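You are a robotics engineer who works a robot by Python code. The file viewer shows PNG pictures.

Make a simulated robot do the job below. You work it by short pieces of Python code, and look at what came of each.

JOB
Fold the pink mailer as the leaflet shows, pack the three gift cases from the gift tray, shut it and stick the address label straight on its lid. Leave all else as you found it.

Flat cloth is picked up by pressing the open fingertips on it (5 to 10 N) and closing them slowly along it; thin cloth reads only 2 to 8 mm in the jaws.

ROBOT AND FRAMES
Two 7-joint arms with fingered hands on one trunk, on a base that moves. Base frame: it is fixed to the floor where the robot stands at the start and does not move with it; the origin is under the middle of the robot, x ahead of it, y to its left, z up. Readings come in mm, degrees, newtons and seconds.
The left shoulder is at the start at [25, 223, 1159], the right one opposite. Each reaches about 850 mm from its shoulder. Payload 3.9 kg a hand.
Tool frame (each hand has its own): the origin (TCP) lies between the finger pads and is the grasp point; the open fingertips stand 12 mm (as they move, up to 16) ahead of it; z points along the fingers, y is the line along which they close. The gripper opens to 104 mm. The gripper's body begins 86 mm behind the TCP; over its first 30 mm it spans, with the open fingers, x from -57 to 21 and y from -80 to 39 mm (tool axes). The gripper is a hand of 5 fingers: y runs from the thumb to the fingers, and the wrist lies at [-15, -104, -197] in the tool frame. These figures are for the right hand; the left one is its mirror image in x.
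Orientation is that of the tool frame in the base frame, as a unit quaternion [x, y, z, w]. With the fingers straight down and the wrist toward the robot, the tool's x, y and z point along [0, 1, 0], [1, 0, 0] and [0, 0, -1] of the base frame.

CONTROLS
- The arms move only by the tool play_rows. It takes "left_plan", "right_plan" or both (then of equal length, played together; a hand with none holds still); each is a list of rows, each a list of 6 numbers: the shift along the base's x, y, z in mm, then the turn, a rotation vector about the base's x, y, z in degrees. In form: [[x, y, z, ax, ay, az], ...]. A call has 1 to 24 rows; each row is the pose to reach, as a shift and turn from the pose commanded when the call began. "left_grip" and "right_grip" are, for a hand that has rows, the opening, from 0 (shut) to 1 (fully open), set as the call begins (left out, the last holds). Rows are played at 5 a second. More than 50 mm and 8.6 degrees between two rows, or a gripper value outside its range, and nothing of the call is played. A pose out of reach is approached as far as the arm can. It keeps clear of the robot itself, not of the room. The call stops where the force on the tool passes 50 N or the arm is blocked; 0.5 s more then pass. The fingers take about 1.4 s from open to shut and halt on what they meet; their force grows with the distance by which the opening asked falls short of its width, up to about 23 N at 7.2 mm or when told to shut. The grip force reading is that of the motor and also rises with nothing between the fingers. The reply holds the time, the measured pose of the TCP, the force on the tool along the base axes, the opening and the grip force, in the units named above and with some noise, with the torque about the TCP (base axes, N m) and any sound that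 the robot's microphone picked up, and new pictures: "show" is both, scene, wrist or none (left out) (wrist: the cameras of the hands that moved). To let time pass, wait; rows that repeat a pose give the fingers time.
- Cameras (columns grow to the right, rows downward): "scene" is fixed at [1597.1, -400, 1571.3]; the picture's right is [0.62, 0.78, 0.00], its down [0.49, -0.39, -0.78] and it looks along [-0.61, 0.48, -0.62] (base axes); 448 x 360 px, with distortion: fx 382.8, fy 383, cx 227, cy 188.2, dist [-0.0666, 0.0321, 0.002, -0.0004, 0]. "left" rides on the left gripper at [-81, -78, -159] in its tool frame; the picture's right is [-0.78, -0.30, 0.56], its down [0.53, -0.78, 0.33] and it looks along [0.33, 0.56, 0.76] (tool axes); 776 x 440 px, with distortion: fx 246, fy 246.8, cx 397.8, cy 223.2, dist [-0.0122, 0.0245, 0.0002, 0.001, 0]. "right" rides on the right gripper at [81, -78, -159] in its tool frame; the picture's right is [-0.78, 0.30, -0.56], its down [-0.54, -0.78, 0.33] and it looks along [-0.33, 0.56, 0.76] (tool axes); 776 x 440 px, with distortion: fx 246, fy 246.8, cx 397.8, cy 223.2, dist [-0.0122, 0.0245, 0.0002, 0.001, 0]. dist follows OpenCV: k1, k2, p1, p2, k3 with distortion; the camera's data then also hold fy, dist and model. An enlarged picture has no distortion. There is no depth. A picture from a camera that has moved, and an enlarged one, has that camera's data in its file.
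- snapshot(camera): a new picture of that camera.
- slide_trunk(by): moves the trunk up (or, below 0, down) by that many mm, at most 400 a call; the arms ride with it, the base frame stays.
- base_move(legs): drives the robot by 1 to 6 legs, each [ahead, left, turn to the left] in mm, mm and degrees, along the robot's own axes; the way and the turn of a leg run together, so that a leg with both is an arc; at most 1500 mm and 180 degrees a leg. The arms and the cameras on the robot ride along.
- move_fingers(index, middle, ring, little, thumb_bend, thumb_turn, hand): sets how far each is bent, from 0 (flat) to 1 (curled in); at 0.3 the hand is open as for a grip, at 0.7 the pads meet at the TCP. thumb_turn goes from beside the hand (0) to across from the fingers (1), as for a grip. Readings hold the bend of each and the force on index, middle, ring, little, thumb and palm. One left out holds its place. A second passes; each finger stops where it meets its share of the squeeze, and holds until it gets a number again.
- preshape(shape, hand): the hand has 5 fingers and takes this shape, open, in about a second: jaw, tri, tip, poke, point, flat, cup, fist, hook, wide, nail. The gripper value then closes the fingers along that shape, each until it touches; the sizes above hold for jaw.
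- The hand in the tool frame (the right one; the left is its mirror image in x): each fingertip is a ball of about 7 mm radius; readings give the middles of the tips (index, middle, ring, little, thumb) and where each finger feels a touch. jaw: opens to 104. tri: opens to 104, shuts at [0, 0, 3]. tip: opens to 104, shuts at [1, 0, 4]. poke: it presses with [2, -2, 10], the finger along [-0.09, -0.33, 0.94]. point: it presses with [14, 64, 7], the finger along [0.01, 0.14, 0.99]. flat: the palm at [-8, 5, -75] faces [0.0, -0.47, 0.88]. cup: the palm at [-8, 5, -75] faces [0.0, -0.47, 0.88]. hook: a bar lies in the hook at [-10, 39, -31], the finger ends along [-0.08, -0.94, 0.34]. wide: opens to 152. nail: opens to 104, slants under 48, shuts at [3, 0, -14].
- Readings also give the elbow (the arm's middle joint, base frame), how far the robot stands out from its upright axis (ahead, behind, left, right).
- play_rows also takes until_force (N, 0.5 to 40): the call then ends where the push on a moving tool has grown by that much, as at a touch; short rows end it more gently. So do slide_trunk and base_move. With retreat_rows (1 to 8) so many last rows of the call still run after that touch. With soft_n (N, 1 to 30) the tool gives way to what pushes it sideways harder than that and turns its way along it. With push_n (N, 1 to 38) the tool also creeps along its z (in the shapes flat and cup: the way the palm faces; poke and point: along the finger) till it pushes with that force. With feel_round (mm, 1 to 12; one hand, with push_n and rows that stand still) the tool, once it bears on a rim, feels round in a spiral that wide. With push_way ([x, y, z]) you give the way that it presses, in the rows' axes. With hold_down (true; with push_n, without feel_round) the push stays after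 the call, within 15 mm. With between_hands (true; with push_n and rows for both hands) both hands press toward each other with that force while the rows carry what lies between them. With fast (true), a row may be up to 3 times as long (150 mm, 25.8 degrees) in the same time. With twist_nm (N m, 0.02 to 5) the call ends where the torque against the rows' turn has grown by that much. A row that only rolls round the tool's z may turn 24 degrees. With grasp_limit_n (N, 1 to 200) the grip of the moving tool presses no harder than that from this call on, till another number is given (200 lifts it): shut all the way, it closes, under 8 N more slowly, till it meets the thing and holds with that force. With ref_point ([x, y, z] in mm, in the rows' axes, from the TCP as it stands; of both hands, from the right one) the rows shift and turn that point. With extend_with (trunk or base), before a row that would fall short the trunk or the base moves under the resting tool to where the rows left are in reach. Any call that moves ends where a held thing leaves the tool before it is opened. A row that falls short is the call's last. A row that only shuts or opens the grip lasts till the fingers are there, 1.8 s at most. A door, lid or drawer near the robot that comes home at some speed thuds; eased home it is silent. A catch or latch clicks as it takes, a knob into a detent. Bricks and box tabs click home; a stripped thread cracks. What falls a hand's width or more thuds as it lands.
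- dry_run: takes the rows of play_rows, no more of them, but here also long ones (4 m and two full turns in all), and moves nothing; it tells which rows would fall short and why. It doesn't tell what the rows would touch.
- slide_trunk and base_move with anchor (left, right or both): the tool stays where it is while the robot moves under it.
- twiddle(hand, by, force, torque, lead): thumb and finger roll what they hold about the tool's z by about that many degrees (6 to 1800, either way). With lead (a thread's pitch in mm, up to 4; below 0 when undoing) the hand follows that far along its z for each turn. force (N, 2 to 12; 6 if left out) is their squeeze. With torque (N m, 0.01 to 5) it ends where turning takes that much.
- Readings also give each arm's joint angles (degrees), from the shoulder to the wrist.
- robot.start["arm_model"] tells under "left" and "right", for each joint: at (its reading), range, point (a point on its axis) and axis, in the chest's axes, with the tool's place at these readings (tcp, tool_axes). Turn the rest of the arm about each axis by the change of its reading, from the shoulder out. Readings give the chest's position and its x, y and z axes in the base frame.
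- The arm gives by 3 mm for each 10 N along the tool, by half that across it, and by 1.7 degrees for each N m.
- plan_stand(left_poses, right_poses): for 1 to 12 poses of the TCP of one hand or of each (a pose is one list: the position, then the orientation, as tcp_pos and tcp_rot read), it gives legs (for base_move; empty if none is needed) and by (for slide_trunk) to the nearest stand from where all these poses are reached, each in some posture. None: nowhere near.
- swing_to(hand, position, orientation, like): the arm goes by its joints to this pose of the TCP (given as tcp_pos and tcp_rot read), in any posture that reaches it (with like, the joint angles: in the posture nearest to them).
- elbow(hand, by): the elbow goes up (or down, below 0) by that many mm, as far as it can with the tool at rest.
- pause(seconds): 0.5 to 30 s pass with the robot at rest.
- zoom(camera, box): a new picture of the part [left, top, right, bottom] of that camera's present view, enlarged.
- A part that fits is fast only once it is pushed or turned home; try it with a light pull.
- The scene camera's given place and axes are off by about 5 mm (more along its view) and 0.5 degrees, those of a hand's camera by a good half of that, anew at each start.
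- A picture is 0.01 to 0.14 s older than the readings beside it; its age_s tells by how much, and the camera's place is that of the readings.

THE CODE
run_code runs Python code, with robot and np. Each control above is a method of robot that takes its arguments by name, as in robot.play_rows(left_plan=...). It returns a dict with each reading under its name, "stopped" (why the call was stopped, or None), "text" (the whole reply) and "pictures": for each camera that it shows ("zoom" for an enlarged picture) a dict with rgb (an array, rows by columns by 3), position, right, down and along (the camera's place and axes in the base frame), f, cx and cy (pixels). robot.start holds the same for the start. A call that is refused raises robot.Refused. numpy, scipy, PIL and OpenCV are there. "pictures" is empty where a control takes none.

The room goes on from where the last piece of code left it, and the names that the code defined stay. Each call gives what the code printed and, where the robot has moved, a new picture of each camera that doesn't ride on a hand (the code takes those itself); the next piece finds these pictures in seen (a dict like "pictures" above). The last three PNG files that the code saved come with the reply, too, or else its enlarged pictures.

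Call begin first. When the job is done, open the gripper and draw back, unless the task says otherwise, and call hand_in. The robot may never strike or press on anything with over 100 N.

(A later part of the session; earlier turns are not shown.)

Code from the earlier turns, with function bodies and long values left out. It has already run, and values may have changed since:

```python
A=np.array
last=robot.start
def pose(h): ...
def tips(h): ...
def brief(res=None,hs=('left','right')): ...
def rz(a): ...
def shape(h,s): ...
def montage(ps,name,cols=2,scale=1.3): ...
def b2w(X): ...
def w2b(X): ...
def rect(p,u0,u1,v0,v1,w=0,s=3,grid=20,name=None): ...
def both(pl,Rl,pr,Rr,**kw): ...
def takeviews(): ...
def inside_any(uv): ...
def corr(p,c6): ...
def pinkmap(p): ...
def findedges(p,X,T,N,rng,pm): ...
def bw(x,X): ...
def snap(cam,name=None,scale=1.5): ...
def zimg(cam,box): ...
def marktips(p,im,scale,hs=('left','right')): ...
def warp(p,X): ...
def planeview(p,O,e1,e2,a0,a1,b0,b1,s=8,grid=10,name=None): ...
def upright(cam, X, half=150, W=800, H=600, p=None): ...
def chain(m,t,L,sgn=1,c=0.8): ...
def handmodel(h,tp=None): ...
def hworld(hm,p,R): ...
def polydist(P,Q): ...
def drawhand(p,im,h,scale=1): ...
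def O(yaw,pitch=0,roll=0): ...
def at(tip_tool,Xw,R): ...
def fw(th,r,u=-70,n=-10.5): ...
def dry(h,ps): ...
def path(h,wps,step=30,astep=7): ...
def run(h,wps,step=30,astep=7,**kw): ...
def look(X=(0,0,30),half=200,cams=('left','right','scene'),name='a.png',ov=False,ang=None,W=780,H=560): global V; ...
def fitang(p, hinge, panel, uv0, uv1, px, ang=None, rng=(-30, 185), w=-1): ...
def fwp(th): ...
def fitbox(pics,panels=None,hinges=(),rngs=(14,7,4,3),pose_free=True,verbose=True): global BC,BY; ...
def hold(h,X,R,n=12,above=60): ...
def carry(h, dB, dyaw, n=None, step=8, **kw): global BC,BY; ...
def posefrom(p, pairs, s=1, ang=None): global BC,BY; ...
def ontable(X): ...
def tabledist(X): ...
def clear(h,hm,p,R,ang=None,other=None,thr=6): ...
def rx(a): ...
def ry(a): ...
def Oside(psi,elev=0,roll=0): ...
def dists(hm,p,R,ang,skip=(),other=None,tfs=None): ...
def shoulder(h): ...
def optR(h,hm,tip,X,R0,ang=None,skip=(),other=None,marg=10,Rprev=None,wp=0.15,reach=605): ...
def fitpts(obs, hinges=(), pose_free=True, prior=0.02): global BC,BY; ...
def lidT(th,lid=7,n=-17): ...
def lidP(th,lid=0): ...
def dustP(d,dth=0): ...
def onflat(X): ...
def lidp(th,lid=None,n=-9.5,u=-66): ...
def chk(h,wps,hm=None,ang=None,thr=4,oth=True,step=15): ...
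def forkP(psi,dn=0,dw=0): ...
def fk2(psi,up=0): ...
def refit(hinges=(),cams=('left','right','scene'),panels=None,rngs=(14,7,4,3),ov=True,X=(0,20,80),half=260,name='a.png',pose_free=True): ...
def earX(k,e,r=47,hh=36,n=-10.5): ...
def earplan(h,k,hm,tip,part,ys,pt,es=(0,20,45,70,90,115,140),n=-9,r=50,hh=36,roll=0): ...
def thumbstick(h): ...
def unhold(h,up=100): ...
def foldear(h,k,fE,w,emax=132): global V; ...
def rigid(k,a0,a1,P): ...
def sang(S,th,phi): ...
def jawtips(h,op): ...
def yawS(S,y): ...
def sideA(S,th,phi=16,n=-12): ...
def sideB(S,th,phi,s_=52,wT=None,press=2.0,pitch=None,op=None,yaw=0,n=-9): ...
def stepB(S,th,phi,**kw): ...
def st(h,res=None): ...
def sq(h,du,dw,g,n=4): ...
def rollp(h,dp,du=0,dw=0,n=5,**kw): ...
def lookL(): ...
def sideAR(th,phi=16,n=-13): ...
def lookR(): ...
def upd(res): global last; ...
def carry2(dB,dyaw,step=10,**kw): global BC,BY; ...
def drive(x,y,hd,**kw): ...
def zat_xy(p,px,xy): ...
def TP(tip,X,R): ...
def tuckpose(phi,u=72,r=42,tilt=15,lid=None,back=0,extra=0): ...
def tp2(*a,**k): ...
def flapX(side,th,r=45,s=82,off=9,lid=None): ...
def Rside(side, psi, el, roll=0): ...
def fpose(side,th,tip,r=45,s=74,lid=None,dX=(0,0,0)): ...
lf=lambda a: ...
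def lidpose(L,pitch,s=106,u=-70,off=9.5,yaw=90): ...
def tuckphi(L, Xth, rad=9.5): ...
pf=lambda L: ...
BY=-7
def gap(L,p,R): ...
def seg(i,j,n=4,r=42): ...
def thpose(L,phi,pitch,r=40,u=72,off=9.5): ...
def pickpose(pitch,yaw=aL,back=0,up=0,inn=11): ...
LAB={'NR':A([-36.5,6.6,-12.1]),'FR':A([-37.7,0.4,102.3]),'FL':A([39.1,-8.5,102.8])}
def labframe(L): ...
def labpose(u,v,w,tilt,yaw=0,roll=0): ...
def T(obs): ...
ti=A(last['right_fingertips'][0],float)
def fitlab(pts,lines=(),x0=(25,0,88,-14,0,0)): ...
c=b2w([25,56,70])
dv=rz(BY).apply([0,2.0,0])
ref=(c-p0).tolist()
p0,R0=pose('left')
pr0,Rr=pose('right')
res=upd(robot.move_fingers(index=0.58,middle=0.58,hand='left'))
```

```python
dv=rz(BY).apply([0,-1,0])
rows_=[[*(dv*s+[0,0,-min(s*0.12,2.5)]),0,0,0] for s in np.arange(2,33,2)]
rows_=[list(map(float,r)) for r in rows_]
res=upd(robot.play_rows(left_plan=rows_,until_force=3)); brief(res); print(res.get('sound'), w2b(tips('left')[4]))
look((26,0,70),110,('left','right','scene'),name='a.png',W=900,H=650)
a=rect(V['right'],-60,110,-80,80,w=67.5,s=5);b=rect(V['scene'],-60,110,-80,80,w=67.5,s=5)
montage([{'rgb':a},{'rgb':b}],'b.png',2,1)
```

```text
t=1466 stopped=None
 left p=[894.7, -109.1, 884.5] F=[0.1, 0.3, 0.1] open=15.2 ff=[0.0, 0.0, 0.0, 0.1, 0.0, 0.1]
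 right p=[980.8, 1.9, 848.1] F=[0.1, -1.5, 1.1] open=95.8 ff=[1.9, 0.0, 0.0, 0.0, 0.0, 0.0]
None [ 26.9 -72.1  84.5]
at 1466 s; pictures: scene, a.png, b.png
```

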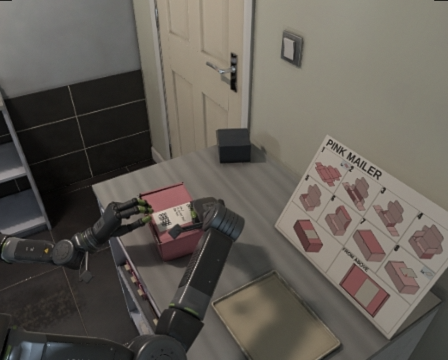

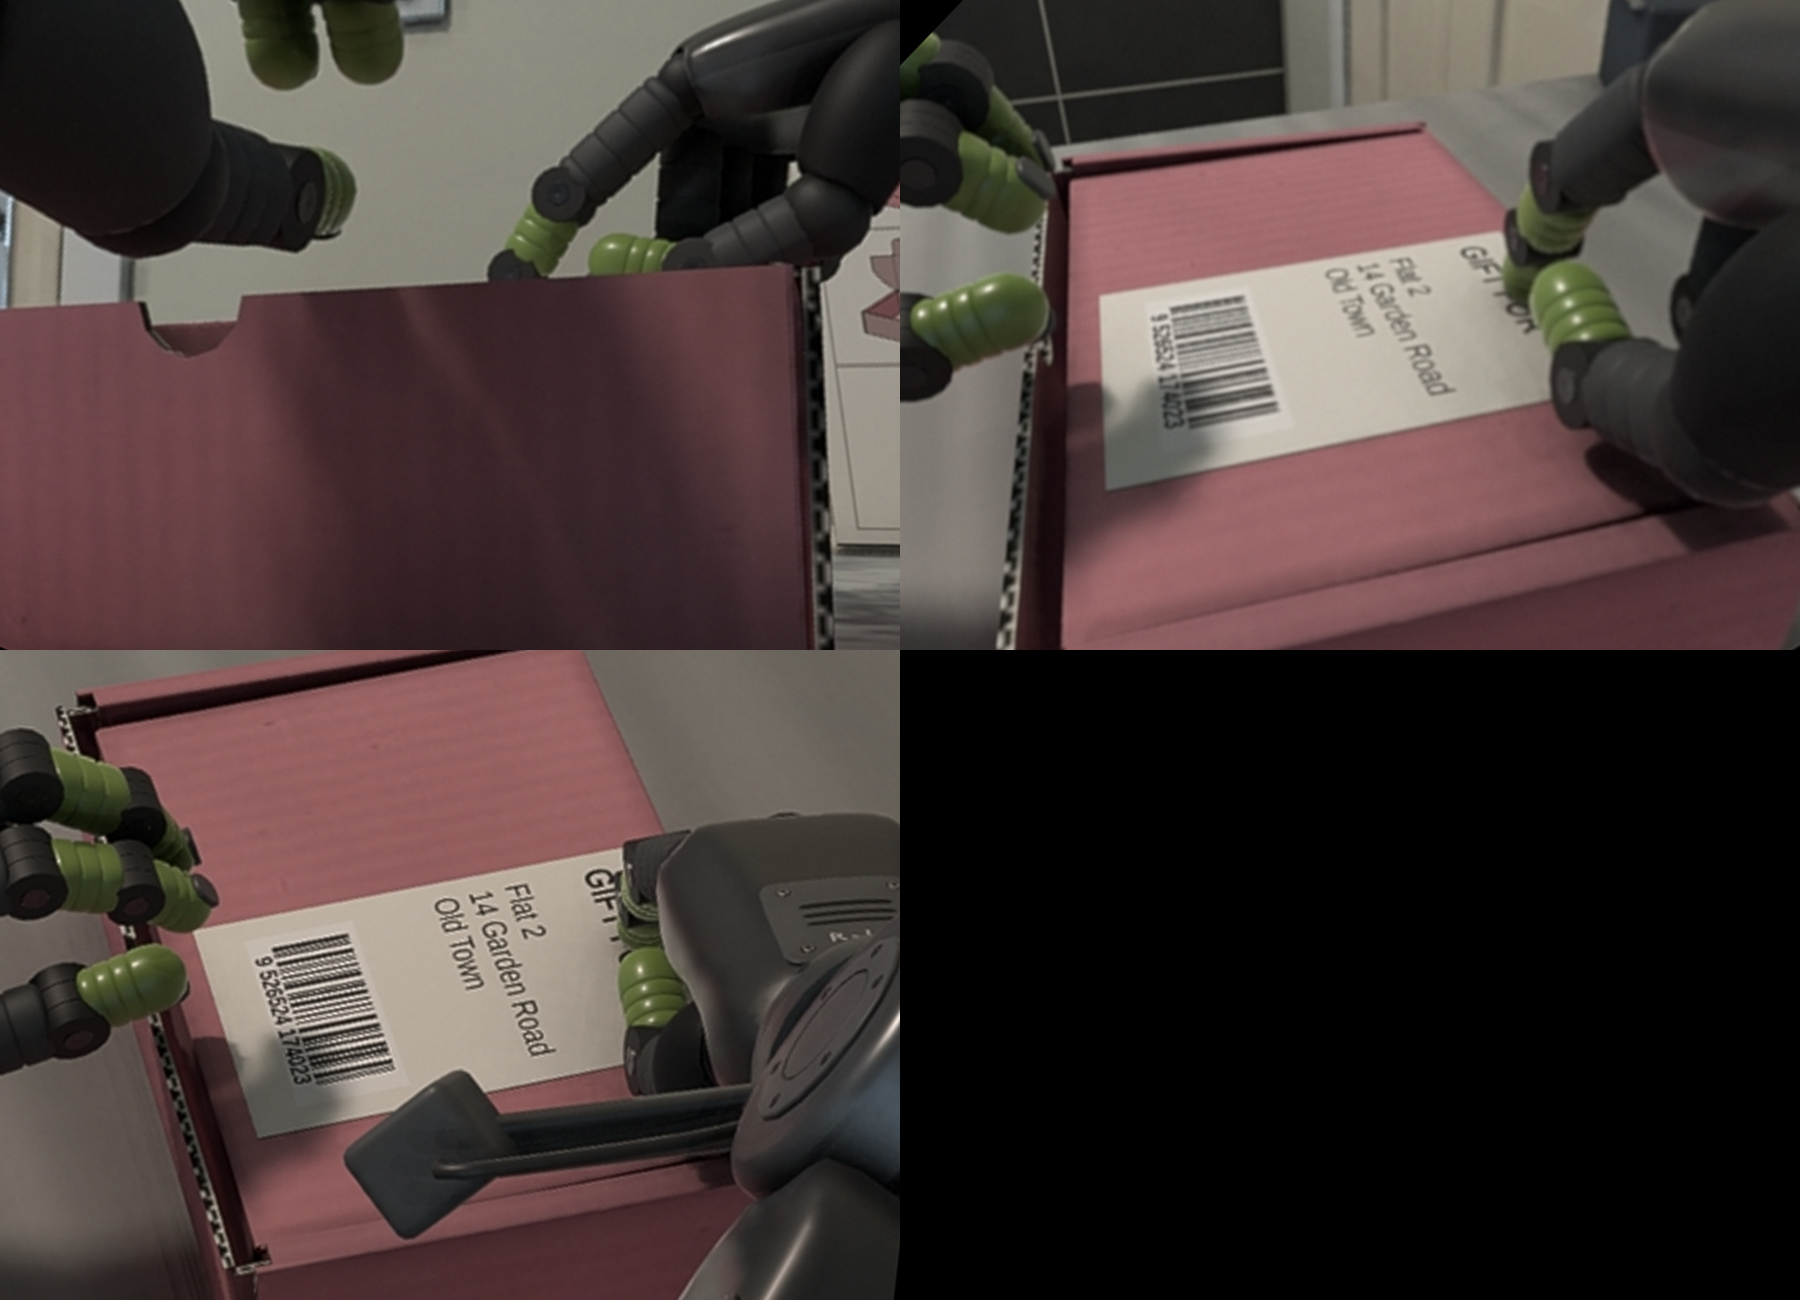

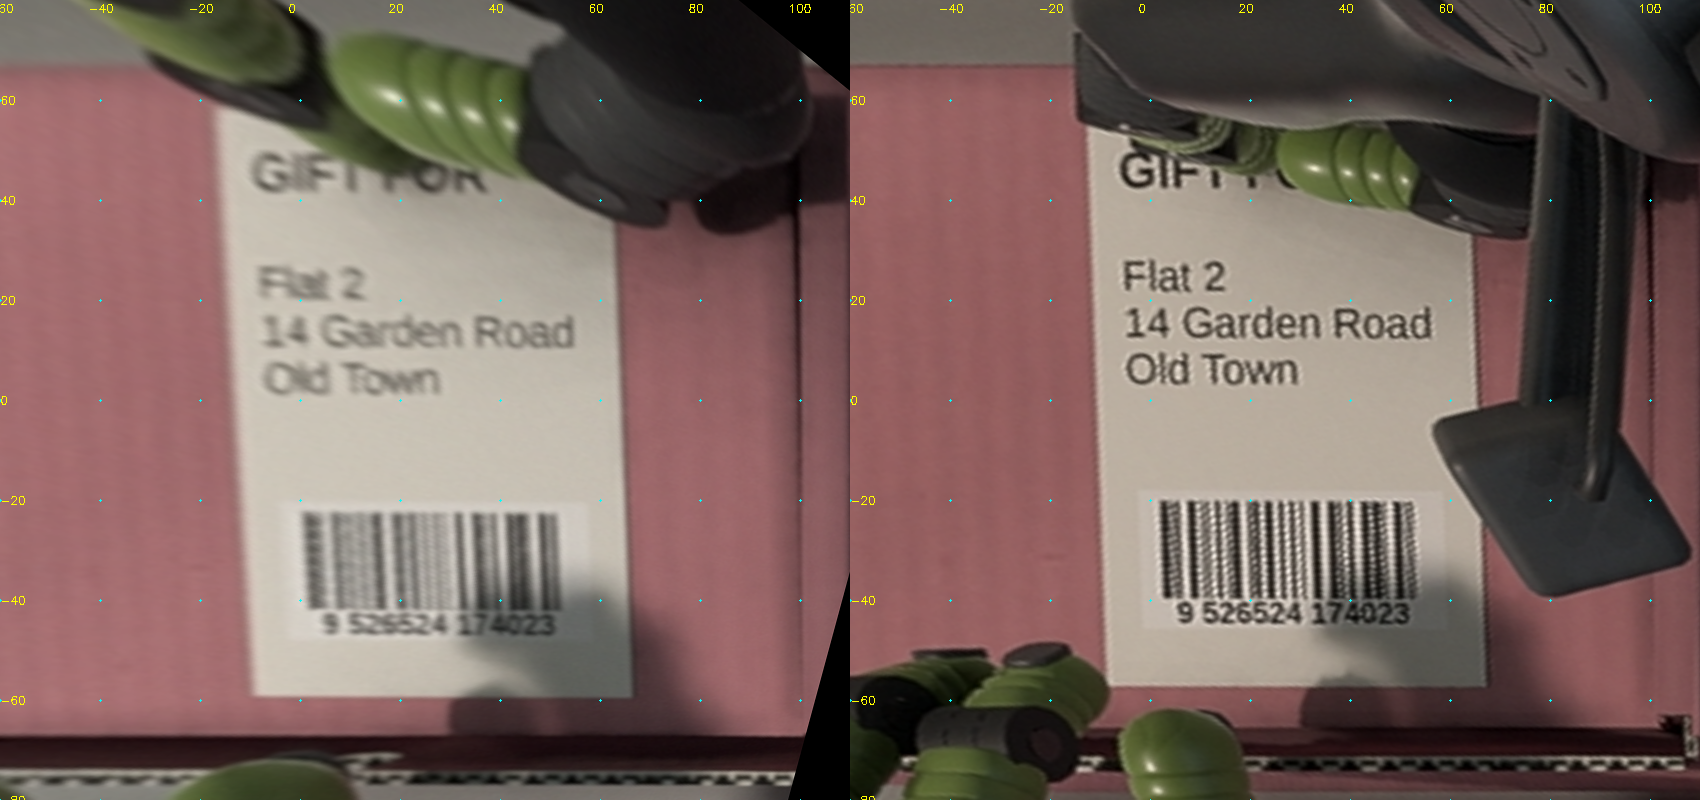

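```python
p0,R0=pose('left')
res=run('left',[(p0+rz(BY).apply([-10,-40,40]),R0),(p0+rz(BY).apply([-90,-60,130]),R0)],step=25); brief(res,('left',))
res=upd(robot.play_rows(right_plan=[[0]*6]*8,push_n=6,push_way=[0,0,-1])); brief(res,('right',)); print(w2b(tips('right')[0]))
def snd(res):
    t=[l for l in res['text'].split('\n') if 'sound' in l.lower() or 'heard' in l.lower() or 'click' in l.lower()]
    if t: print(t)
snd(res)
Rr=O(172,14)
def press(u,v,F=6,n=8):
    ti=A(last['right_fingertips'][0],float); c=w2b(tips('right')[0]); R=pose('right')[1]
    run('right',[(at(ti,b2w([c[0],c[1],90]),R),R)],step=6)
    ti=A(last['right_fingertips'][0],float)
    wl=68.7+(v-58)*0.04
    run('right',[(at(ti,b2w([u,v,90]),Rr),Rr),(at(ti,b2w([u,v,wl+9]),Rr),Rr)],step=15)
    res=run('right',[(at(ti,b2w([u,v,wl-1]),Rr),Rr)],step=1.5,until_force=1.5); a=w2b(tips('right')[0])
    res=upd(robot.play_rows(right_plan=[[0]*6]*n,push_n=F,push_way=[0,0,-1])); snd(res)
    print('touch',a,'pressed',w2b(tips('right')[0]),last['right_contact_force'],last['right_finger forces'],res['stopped'])
press(25,1)
look((26,0,70),130,('left','right','scene'),name='a.png',W=900,H=650)
```

```text
t=1468 stopped=None
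 left p=[814.4, -147.4, 989.5] F=[-0.8, 0.6, 0.4] open=15.2 ff=[0.0, 0.0, 0.0, 0.1, 0.0, 0.0]
t=1470 stopped=None
 right p=[981.1, 2.3, 846.4] F=[1.3, -0.5, 6.7] open=0.1 ff=[6.7, 0.1, 0.1, 0.0, 0.0, 0.1]
[24.8 49.9 73. ]
touch [24.7  1.6 71.8] pressed [23.6  2.3 71.3] [0.9, -0.3, 4.9] [5.2, 0.1, 0.0, 0.1, 0.0, 0.1] None
at 1476 s; pictures: scene, a.png
```

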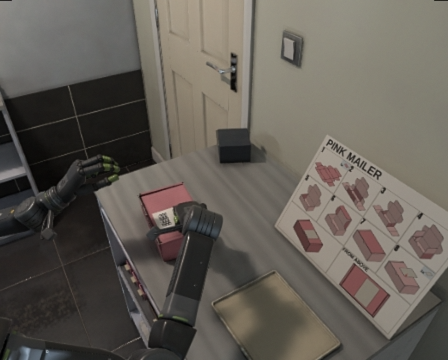

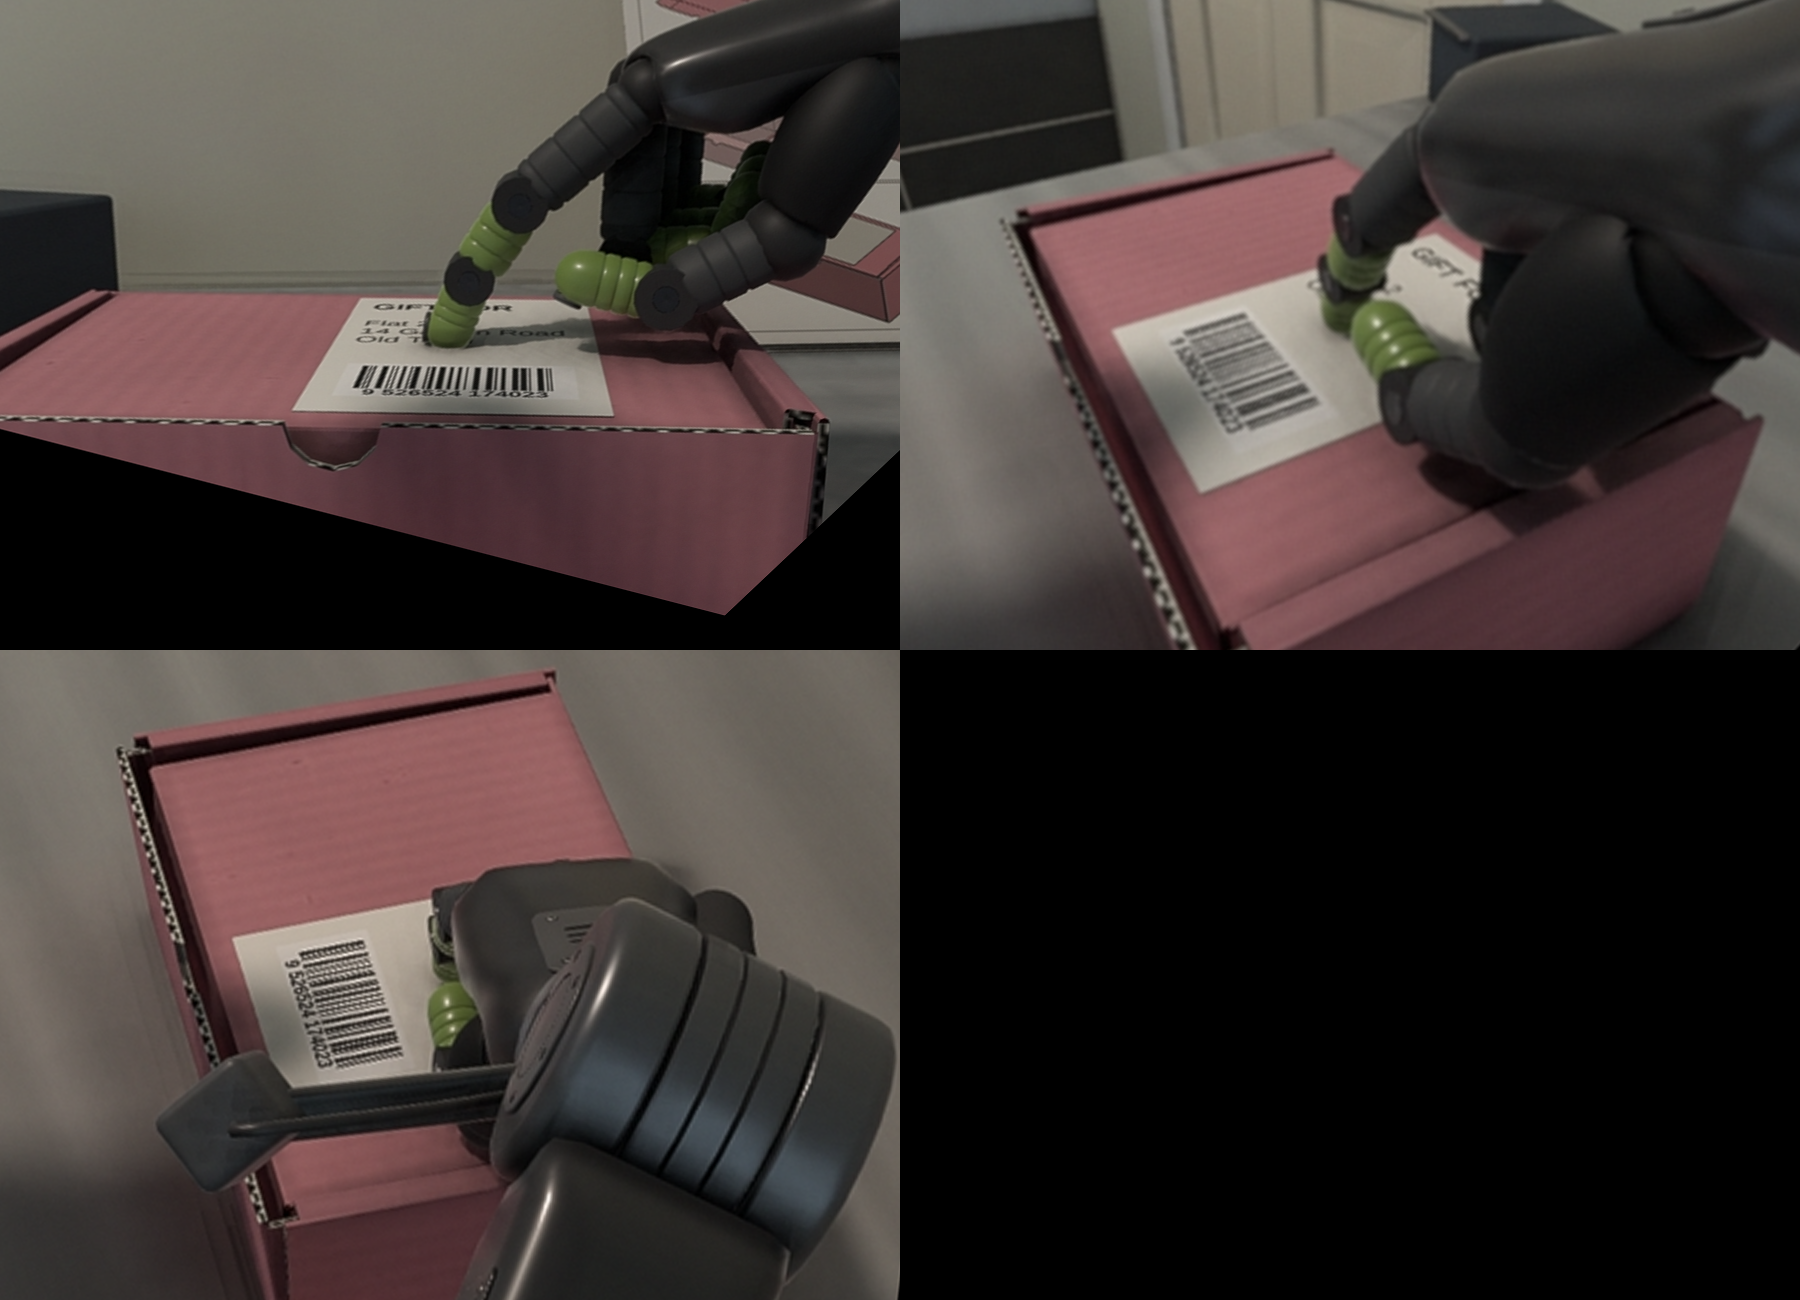

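```python
res=upd(robot.play_rows(right_plan=[[0]*6]*10,push_n=10,push_way=[0,0,-1])); brief(res,('right',)); snd(res); print(w2b(tips('right')[0]))
Rr=O(165,2)
ti=A(last['right_fingertips'][0],float)
dry('right',[(at(ti,b2w([u,v,w]),Rr),Rr) for u,v,w in [(25,0,90),(-2,45,72),(52,45,72),(52,-44,70),(-2,-44,70)]])
print(last['right_joint angles'])
tp=A(last['right_fingertips'],float)
for R in (O(172,14),Rr): print(w2b(at(ti,b2w([52,-44,70]),R)+R.apply(tp)))
```

```text
t=1478 stopped=None
 right p=[970.7, -43.7, 847.2] F=[0.9, 0.6, 11.1] open=0.0 ff=[10.5, 0.0, 0.1, 0.1, 0.0, 0.0]
[24.4  1.3 70.5]
every row is in reach
[60.4, 22.4, -48.3, 87.5, 78.8, -63.8, -30.8]
[[ 52.  -44.   70. ]
 [135.6 -31.4 109.7]
 [141.9 -16.5 112.1]
 [145.6  -4.8 117.8]
 [ 87.7 -52.6  88.5]]
[[ 52.  -44.   70. ]
 [126.8 -39.1 125.7]
 [134.3 -25.  128.9]
 [138.2 -13.5 134.9]
 [ 81.9 -55.6  95.7]]
at 1478 s; pictures: scene
```

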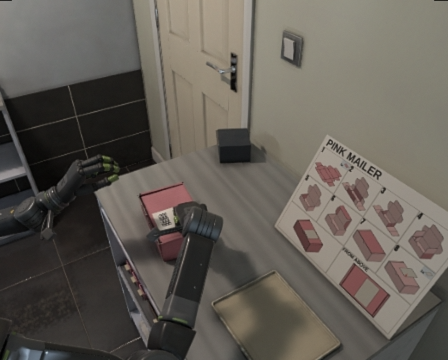

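```python
for u,v in [(-2,46),(52,46),(52,-44),(25,-42),(-2,-44)]:
    press(u,v,7,9)
ti=A(last['right_fingertips'][0],float); c=w2b(tips('right')[0])
run('right',[(at(ti,b2w([c[0],c[1],95]),Rr),Rr)],step=6)
R2=O(172,15)
res=run('right',[(at(ti,b2w([60,20,170]),R2),R2)],step=25); brief(res)
look((10,0,60),150,('left','right','scene'),name='a.png',W=900,H=650)
a=rect(V['right'],-125,125,-90,90,w=67.5,s=3.6);b=rect(V['scene'],-125,125,-90,90,w=67.5,s=3.6)
montage([{'rgb':a},{'rgb':b}],'b.png',2,1)
```

```text
touch [-5.4 46.8 73.3] pressed [-6.4 46.4 71.8] [0.7, -0.3, 7.2] [7.2, 0.1, 0.1, 0.0, 0.1, 0.0] None
touch [50.4 45.5 74.2] pressed [51. 46. 72.] [0.8, -0.3, 7.0] [6.2, 0.1, 0.0, 0.1, 0.0, 0.1] None
touch [ 49.7 -43.9  70.4] pressed [ 51.7 -43.9  68.9] [0.7, -0.1, 6.6] [7.2, 0.1, 0.0, 0.1, 0.1, 0.1] None
touch [ 25.5 -41.9  70.4] pressed [ 23.6 -40.7  71.2] [1.5, -0.6, 5.5] [6.8, 0.0, 0.0, 0.0, 0.0, 0.0] None
touch [ -3.  -43.   72.3] pressed [ -3.4 -43.6  72.1] [1.2, 1.0, 5.5] [5.9, 0.0, 0.0, 0.0, 0.0, 0.0] None
t=1514 stopped=None
 left p=[814.9, -145.2, 988.6] F=[0.3, -0.2, -0.2] open=15.2 ff=[0.0, 0.0, 0.0, 0.0, 0.0, 0.0]
 right p=[1012.0, -33.7, 946.2] F=[0.2, -0.3, 0.3] open=96.0 ff=[0.0, 0.0, 0.0, 0.0, 0.1, 0.0]
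at 1514 s; pictures: scene, a.png, b.png
```

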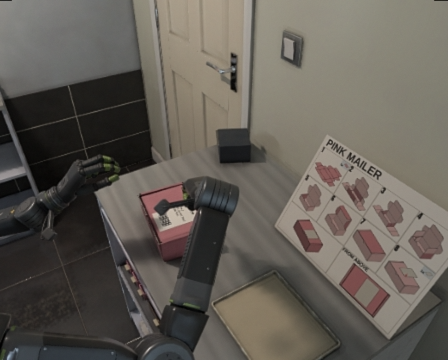

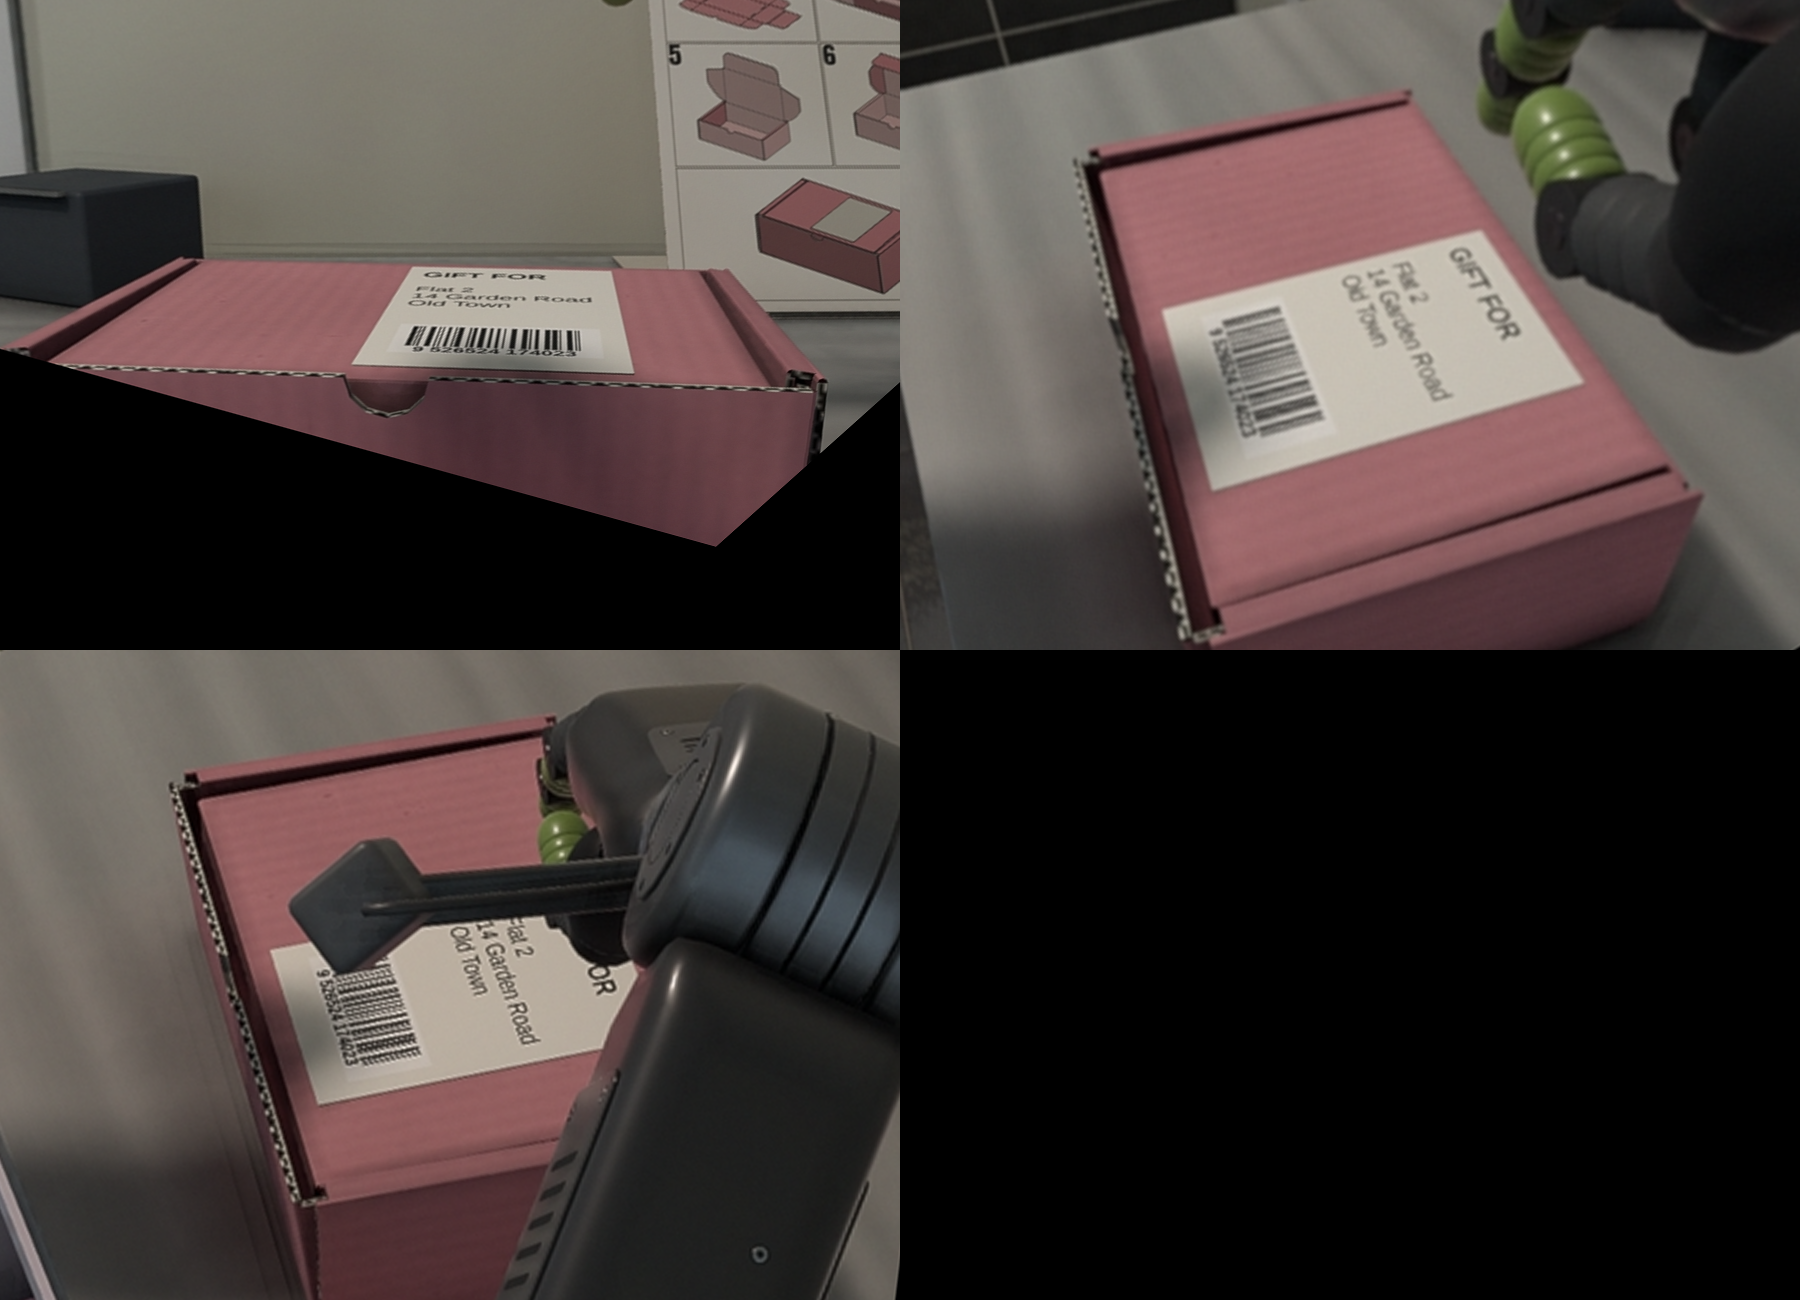

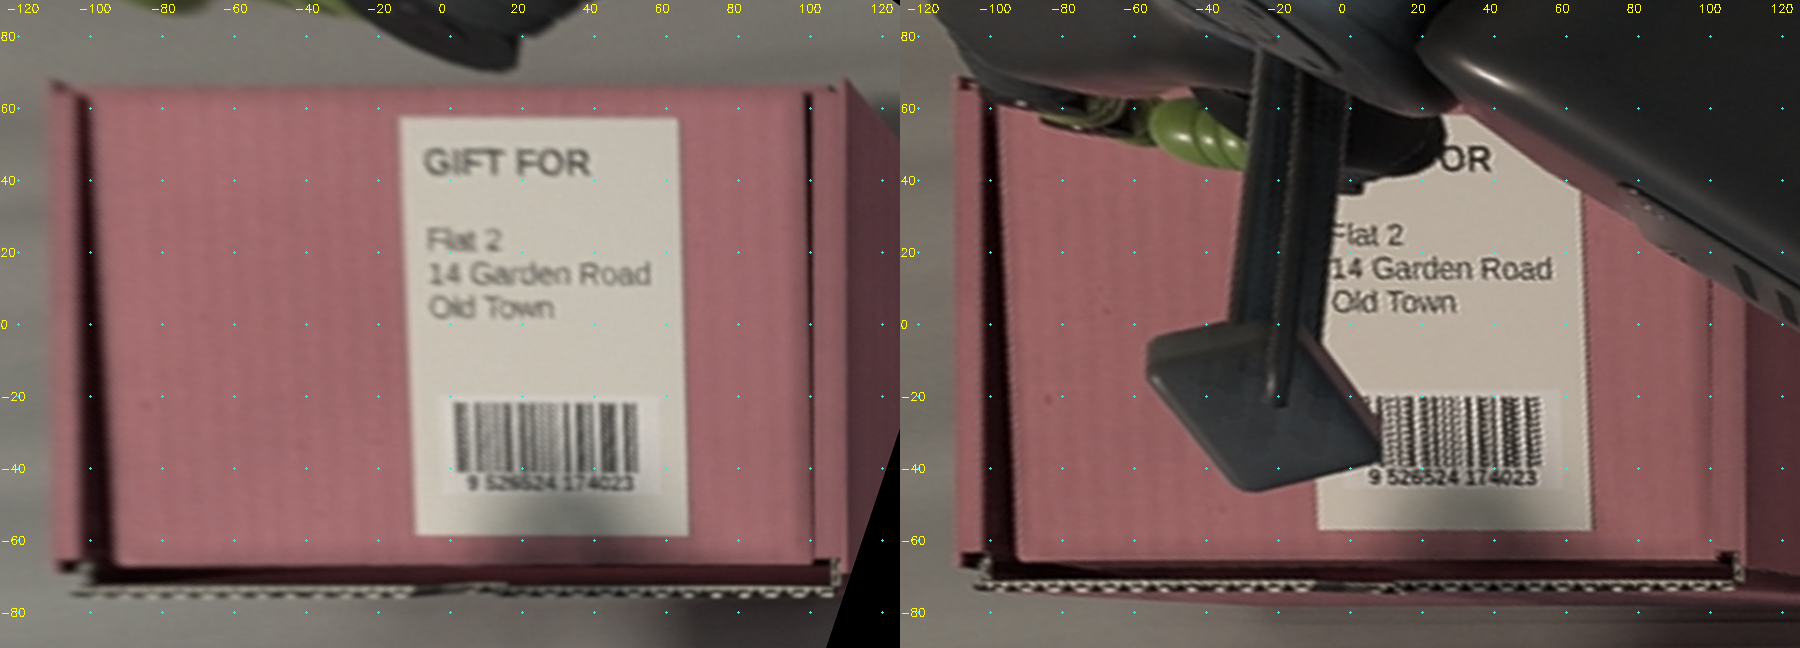

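```python
shape('left','poke'); tl=A(last['left_fingertips'][0],float); print(last['left_fingertips'])
for Rl in (O(70,40),O(60,35),O(80,45)):
    wl=[(at(tl,b2w([-65,-10,140]),Rl),Rl),(at(tl,b2w([-65,15,100]),Rl),Rl),(at(tl,b2w([-65,15,75]),Rl),Rl)]
    print('--'); chk('left',wl,thr=15)
```

```text
[[-1.8, 6.1, 5.1], [8.5, -4.4, -44.4], [24.7, -7.8, -49.7], [38.4, -8.0, -57.0], [-10.9, 0.5, -37.7]]
--
   13 / 15 [-69.4   8.1  87.5] index/lid:13
   14 / 15 [-69.4   8.1  75. ] index/lid:1 thenar/lid:15 thumbM/lid:6 thumb/lid:7 thenar/bL:13 thenar/iL:13
every row is in reach
--
   15 / 17 [-70.5   9.   88.2] index/lid:13
   16 / 17 [-70.5   9.   75.7] index/lid:1 thumbM/lid:10 thumb/lid:10
every row is in reach
--
   13 / 15 [-68.1   7.5  86.8] index/lid:13
   14 / 15 [-68.1   7.5  74.3] thenar/front:9 thumbM/front:11 index/lid:1 thenar/lid:8 thumbM/lid:3 thumb/lid:3 thenar/tuck:8 thumbM/tuck:10
every row is in reach
at 1515 s; pictures: scene
```

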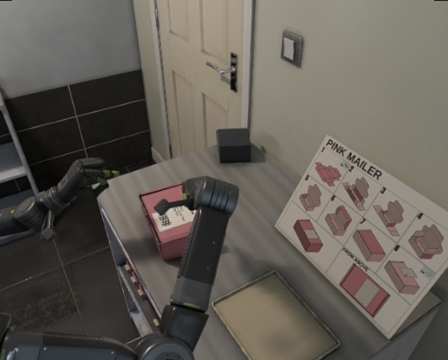

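```python
Rl=O(60,28)
wl=[(at(tl,b2w([-70,-15,140]),Rl),Rl),(at(tl,b2w([-70,10,100]),Rl),Rl),(at(tl,b2w([-70,10,82]),Rl),Rl)]
chk('left',wl,thr=6)
res=run('left',wl,step=25,astep=6,until_force=6); brief(res,('left',)); print(last['left_joint angles'])
if not res['stopped']:
    res=run('left',[(at(tl,b2w([-70,10,68]),Rl),Rl)],step=1.5,until_force=1.5); print(w2b(tips('left')[0]),res['stopped'])
    ti=A(last['right_fingertips'][0],float); Rr=O(165,4)
    w_=[(at(ti,b2w([5,5,100]),Rr),Rr),(at(ti,b2w([5,5,78]),Rr),Rr)]
    chk('right',w_,thr=3)
    res=run('right',w_,step=20,until_force=5); print(res['stopped'])
    res=upd(robot.play_rows(left_plan=[[0]*6]*8,push_n=7,push_way=[0,0,-1],hold_down=True))
    res=run('right',[(at(ti,b2w([5,5,66]),Rr),Rr)],step=1.5,until_force=1.5); brief(res)
    print(w2b(tips('left')[0]),w2b(tips('right')[0]))
look((10,0,60),150,('left','right'),name='a.png',W=900,H=650)
```

```text
left hand would fall short: row 1 (row 1: joint 4 at its end (1 is at the shoulder); short by 58.0 mm and 28.0 degrees; another posture of the arm reaches the last pose; with extend_with the robot looks for a place from which the rows are in reach)
t=1516 stopped=None
 left p=[813.0, -139.0, 984.4] F=[0.4, 0.8, 0.7] open=0.0 ff=[0.0, 0.1, 0.0, 0.0, 0.1, 0.0]
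[-3.7, 34.7, -24.2, 143.9, -68.8, -33.9, 78.3]
[-69.7   1.3  71.1] stopped in row 23 (left hand): the force on the tool changed by as much as was asked; the commanded pose now lies on the row's line, as far along as the tool got
every row is in reach
None
t=1551 stopped=stopped in row 7 (right hand): the force on the tool changed by as much as was asked; the commanded pose now lies on the row's line, as far along as the tool got
 left p=[815.3, -10.6, 867.4] F=[0.8, 1.1, 6.4] open=0.0 ff=[6.6, 0.0, 0.0, 0.0, 0.0, 0.1]
 right p=[952.6, -44.3, 862.4] F=[0.4, -0.3, 1.7] open=0.0 ff=[1.4, 0.0, 0.1, 0.1, 0.0, 0.0]
[-70.7   2.1  70.8] [ 4.5  5.5 73.6]
at 1551 s; pictures: scene, a.png
```

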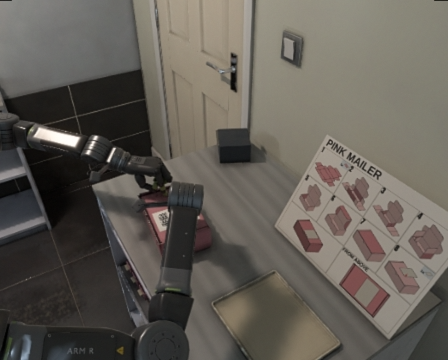

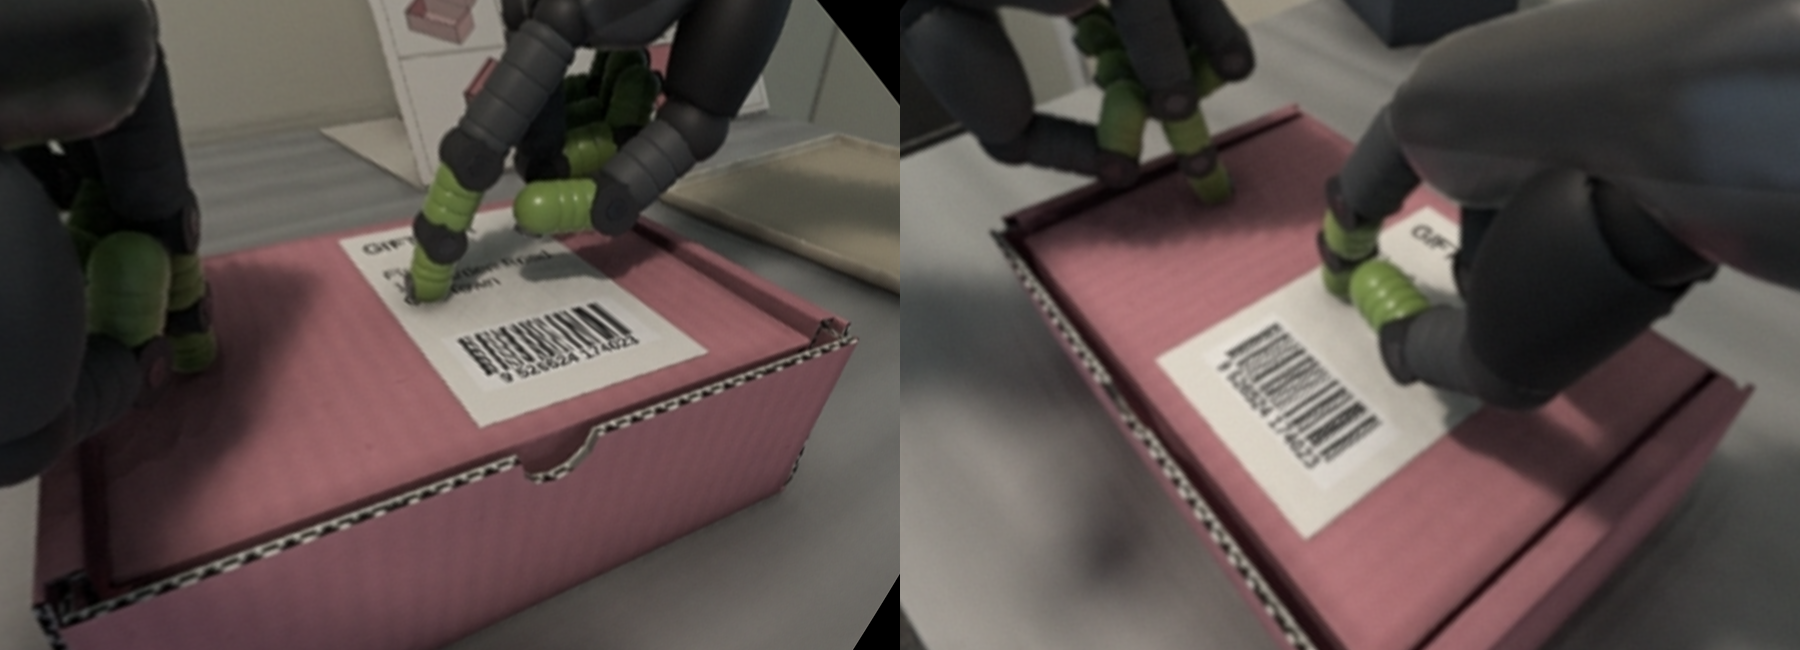

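```python
before=snap('left')
du=rz(BY).apply([1,0,0])
res=upd(robot.play_rows(right_plan=[[0]*6]*3+[[float(du[0]*s),float(du[1]*s),0,0,0,0] for s in (2,4,6,8,8)],push_n=3,push_way=[0,0,-1])); brief(res); print(w2b(tips('right')[0]),w2b(tips('left')[0]))
after=snap('left')
a=rect(before,-60,125,-90,90,w=67.5,s=4.5);b=rect(after,-60,125,-90,90,w=67.5,s=4.5)
montage([{'rgb':a},{'rgb':b}],'b.png',2,1)
```

```text
t=1553 stopped=None
 left p=[815.9, -11.7, 866.0] F=[-0.5, 0.3, 6.7] open=0.0 ff=[6.9, 0.1, 0.0, 0.0, 0.0, 0.0]
 right p=[959.2, -48.7, 860.4] F=[-2.0, 0.3, 2.9] open=0.0 ff=[3.1, 0.1, 0.0, 0.0, 0.0, 0.0]
[10.8  3.5 72.7] [-68.7   2.5  69.9]
at 1553 s; pictures: scene, b.png
```

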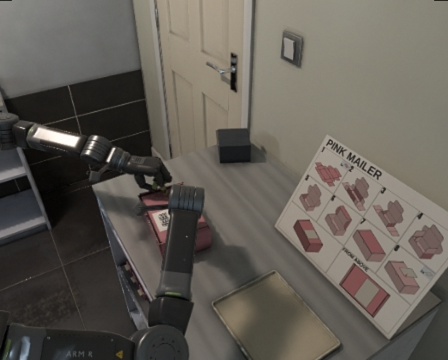

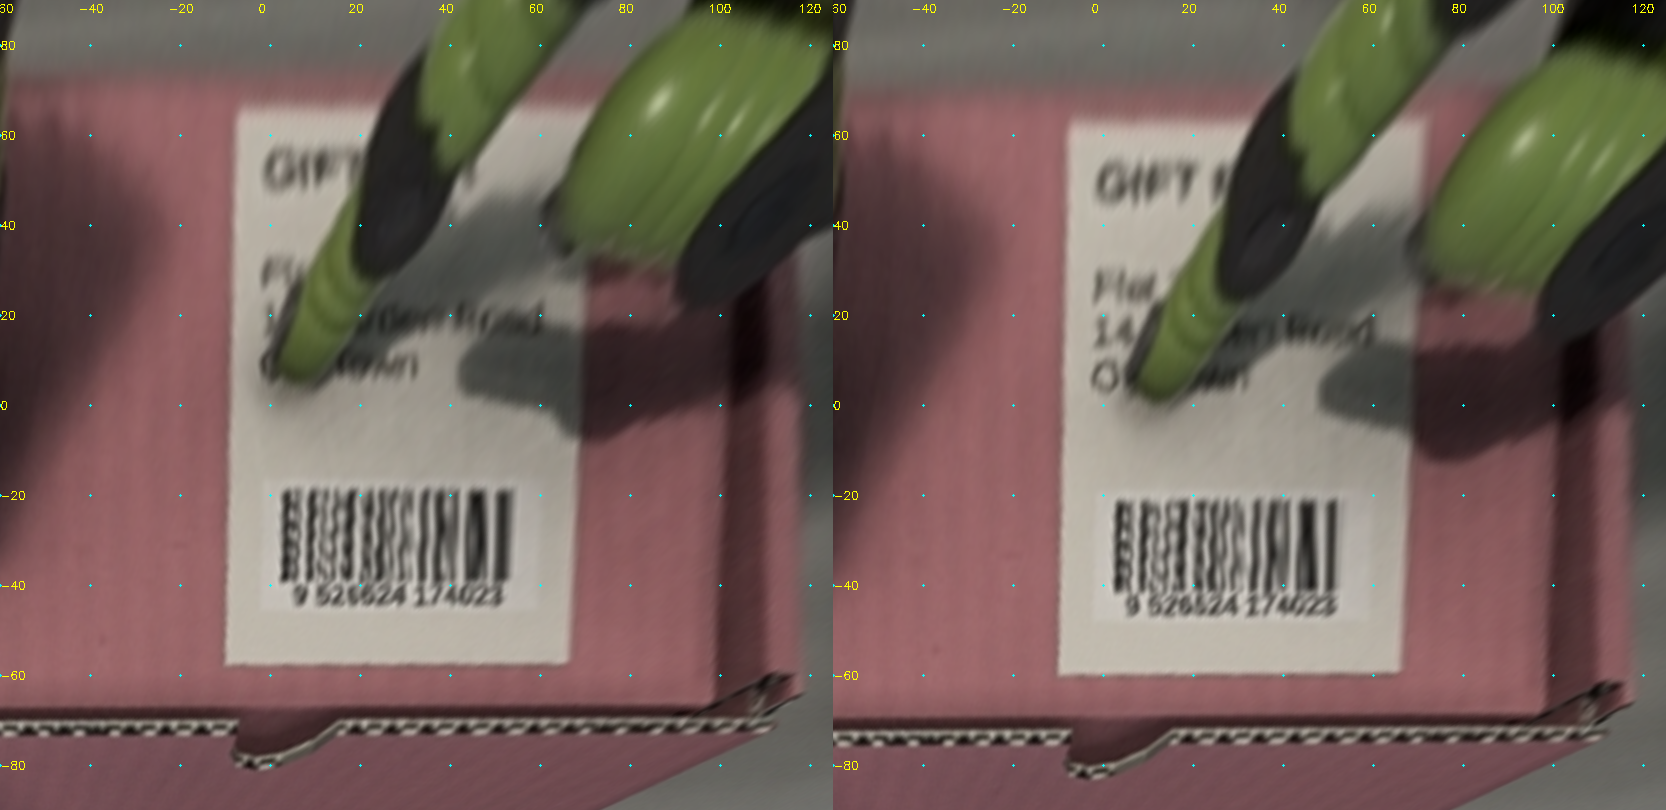

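```python
res=upd(robot.play_rows(right_plan=[[float(du[0]*s),float(du[1]*s),0,0,0,0] for s in list(range(3,40,3))+[39]],push_n=3.5,push_way=[0,0,-1])); brief(res); print(w2b(tips('right')[0]),w2b(tips('left')[0]))
res=upd(robot.play_rows(right_plan=[[0,0,z,0,0,0] for z in (3,8,16,30,50,70)])); brief(res)
res=upd(robot.play_rows(left_plan=[[0,0,z,0,0,0] for z in (3,8,16,30,50,70)])); brief(res)
print(last['left_joint angles'],last['right_joint angles'])
look((10,0,50),150,('left','right'),name='a.png',W=900,H=650)
a=rect(V['left'],-125,125,-90,90,w=67.5,s=3.6);b=rect(V['right'],-125,125,-90,90,w=67.5,s=3.6)
montage([{'rgb':a},{'rgb':b}],'b.png',2,1)
```

```text
t=1556 stopped=None
 left p=[815.8, -11.9, 865.6] F=[-0.3, -1.4, 6.1] open=0.0 ff=[6.3, 0.0, 0.0, 0.0, 0.1, 0.0]
 right p=[996.3, -56.5, 859.6] F=[-2.0, 0.1, 3.7] open=96.0 ff=[3.9, 0.0, 0.0, 0.1, 0.0, 0.1]
[50.6  3.3 71. ] [-68.7   2.3  69.5]
t=1558 stopped=None
 left p=[815.6, -11.0, 865.5] F=[0.6, 0.5, 5.9] open=0.0 ff=[6.8, 0.0, 0.0, 0.0, 0.0, 0.1]
 right p=[998.2, -55.7, 929.2] F=[0.6, 0.0, 0.2] open=96.0 ff=[0.0, 0.0, 0.0, 0.1, 0.0, 0.0]
t=1560 stopped=None
 left p=[814.3, -11.9, 932.0] F=[0.9, -0.1, -0.7] open=0.0 ff=[0.0, 0.0, 0.0, 0.1, 0.0, 0.0]
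 right p=[998.1, -55.4, 928.9] F=[0.3, 0.9, -0.2] open=96.0 ff=[0.1, 0.0, 0.0, 0.0, 0.0, 0.0]
[78.2, 64.4, -73.7, 114.8, 59.8, -29.6, 25.0] [71.6, 22.7, -47.4, 93.2, 73.6, -80.7, -11.7]
at 1560 s; pictures: scene, a.png, b.png
```

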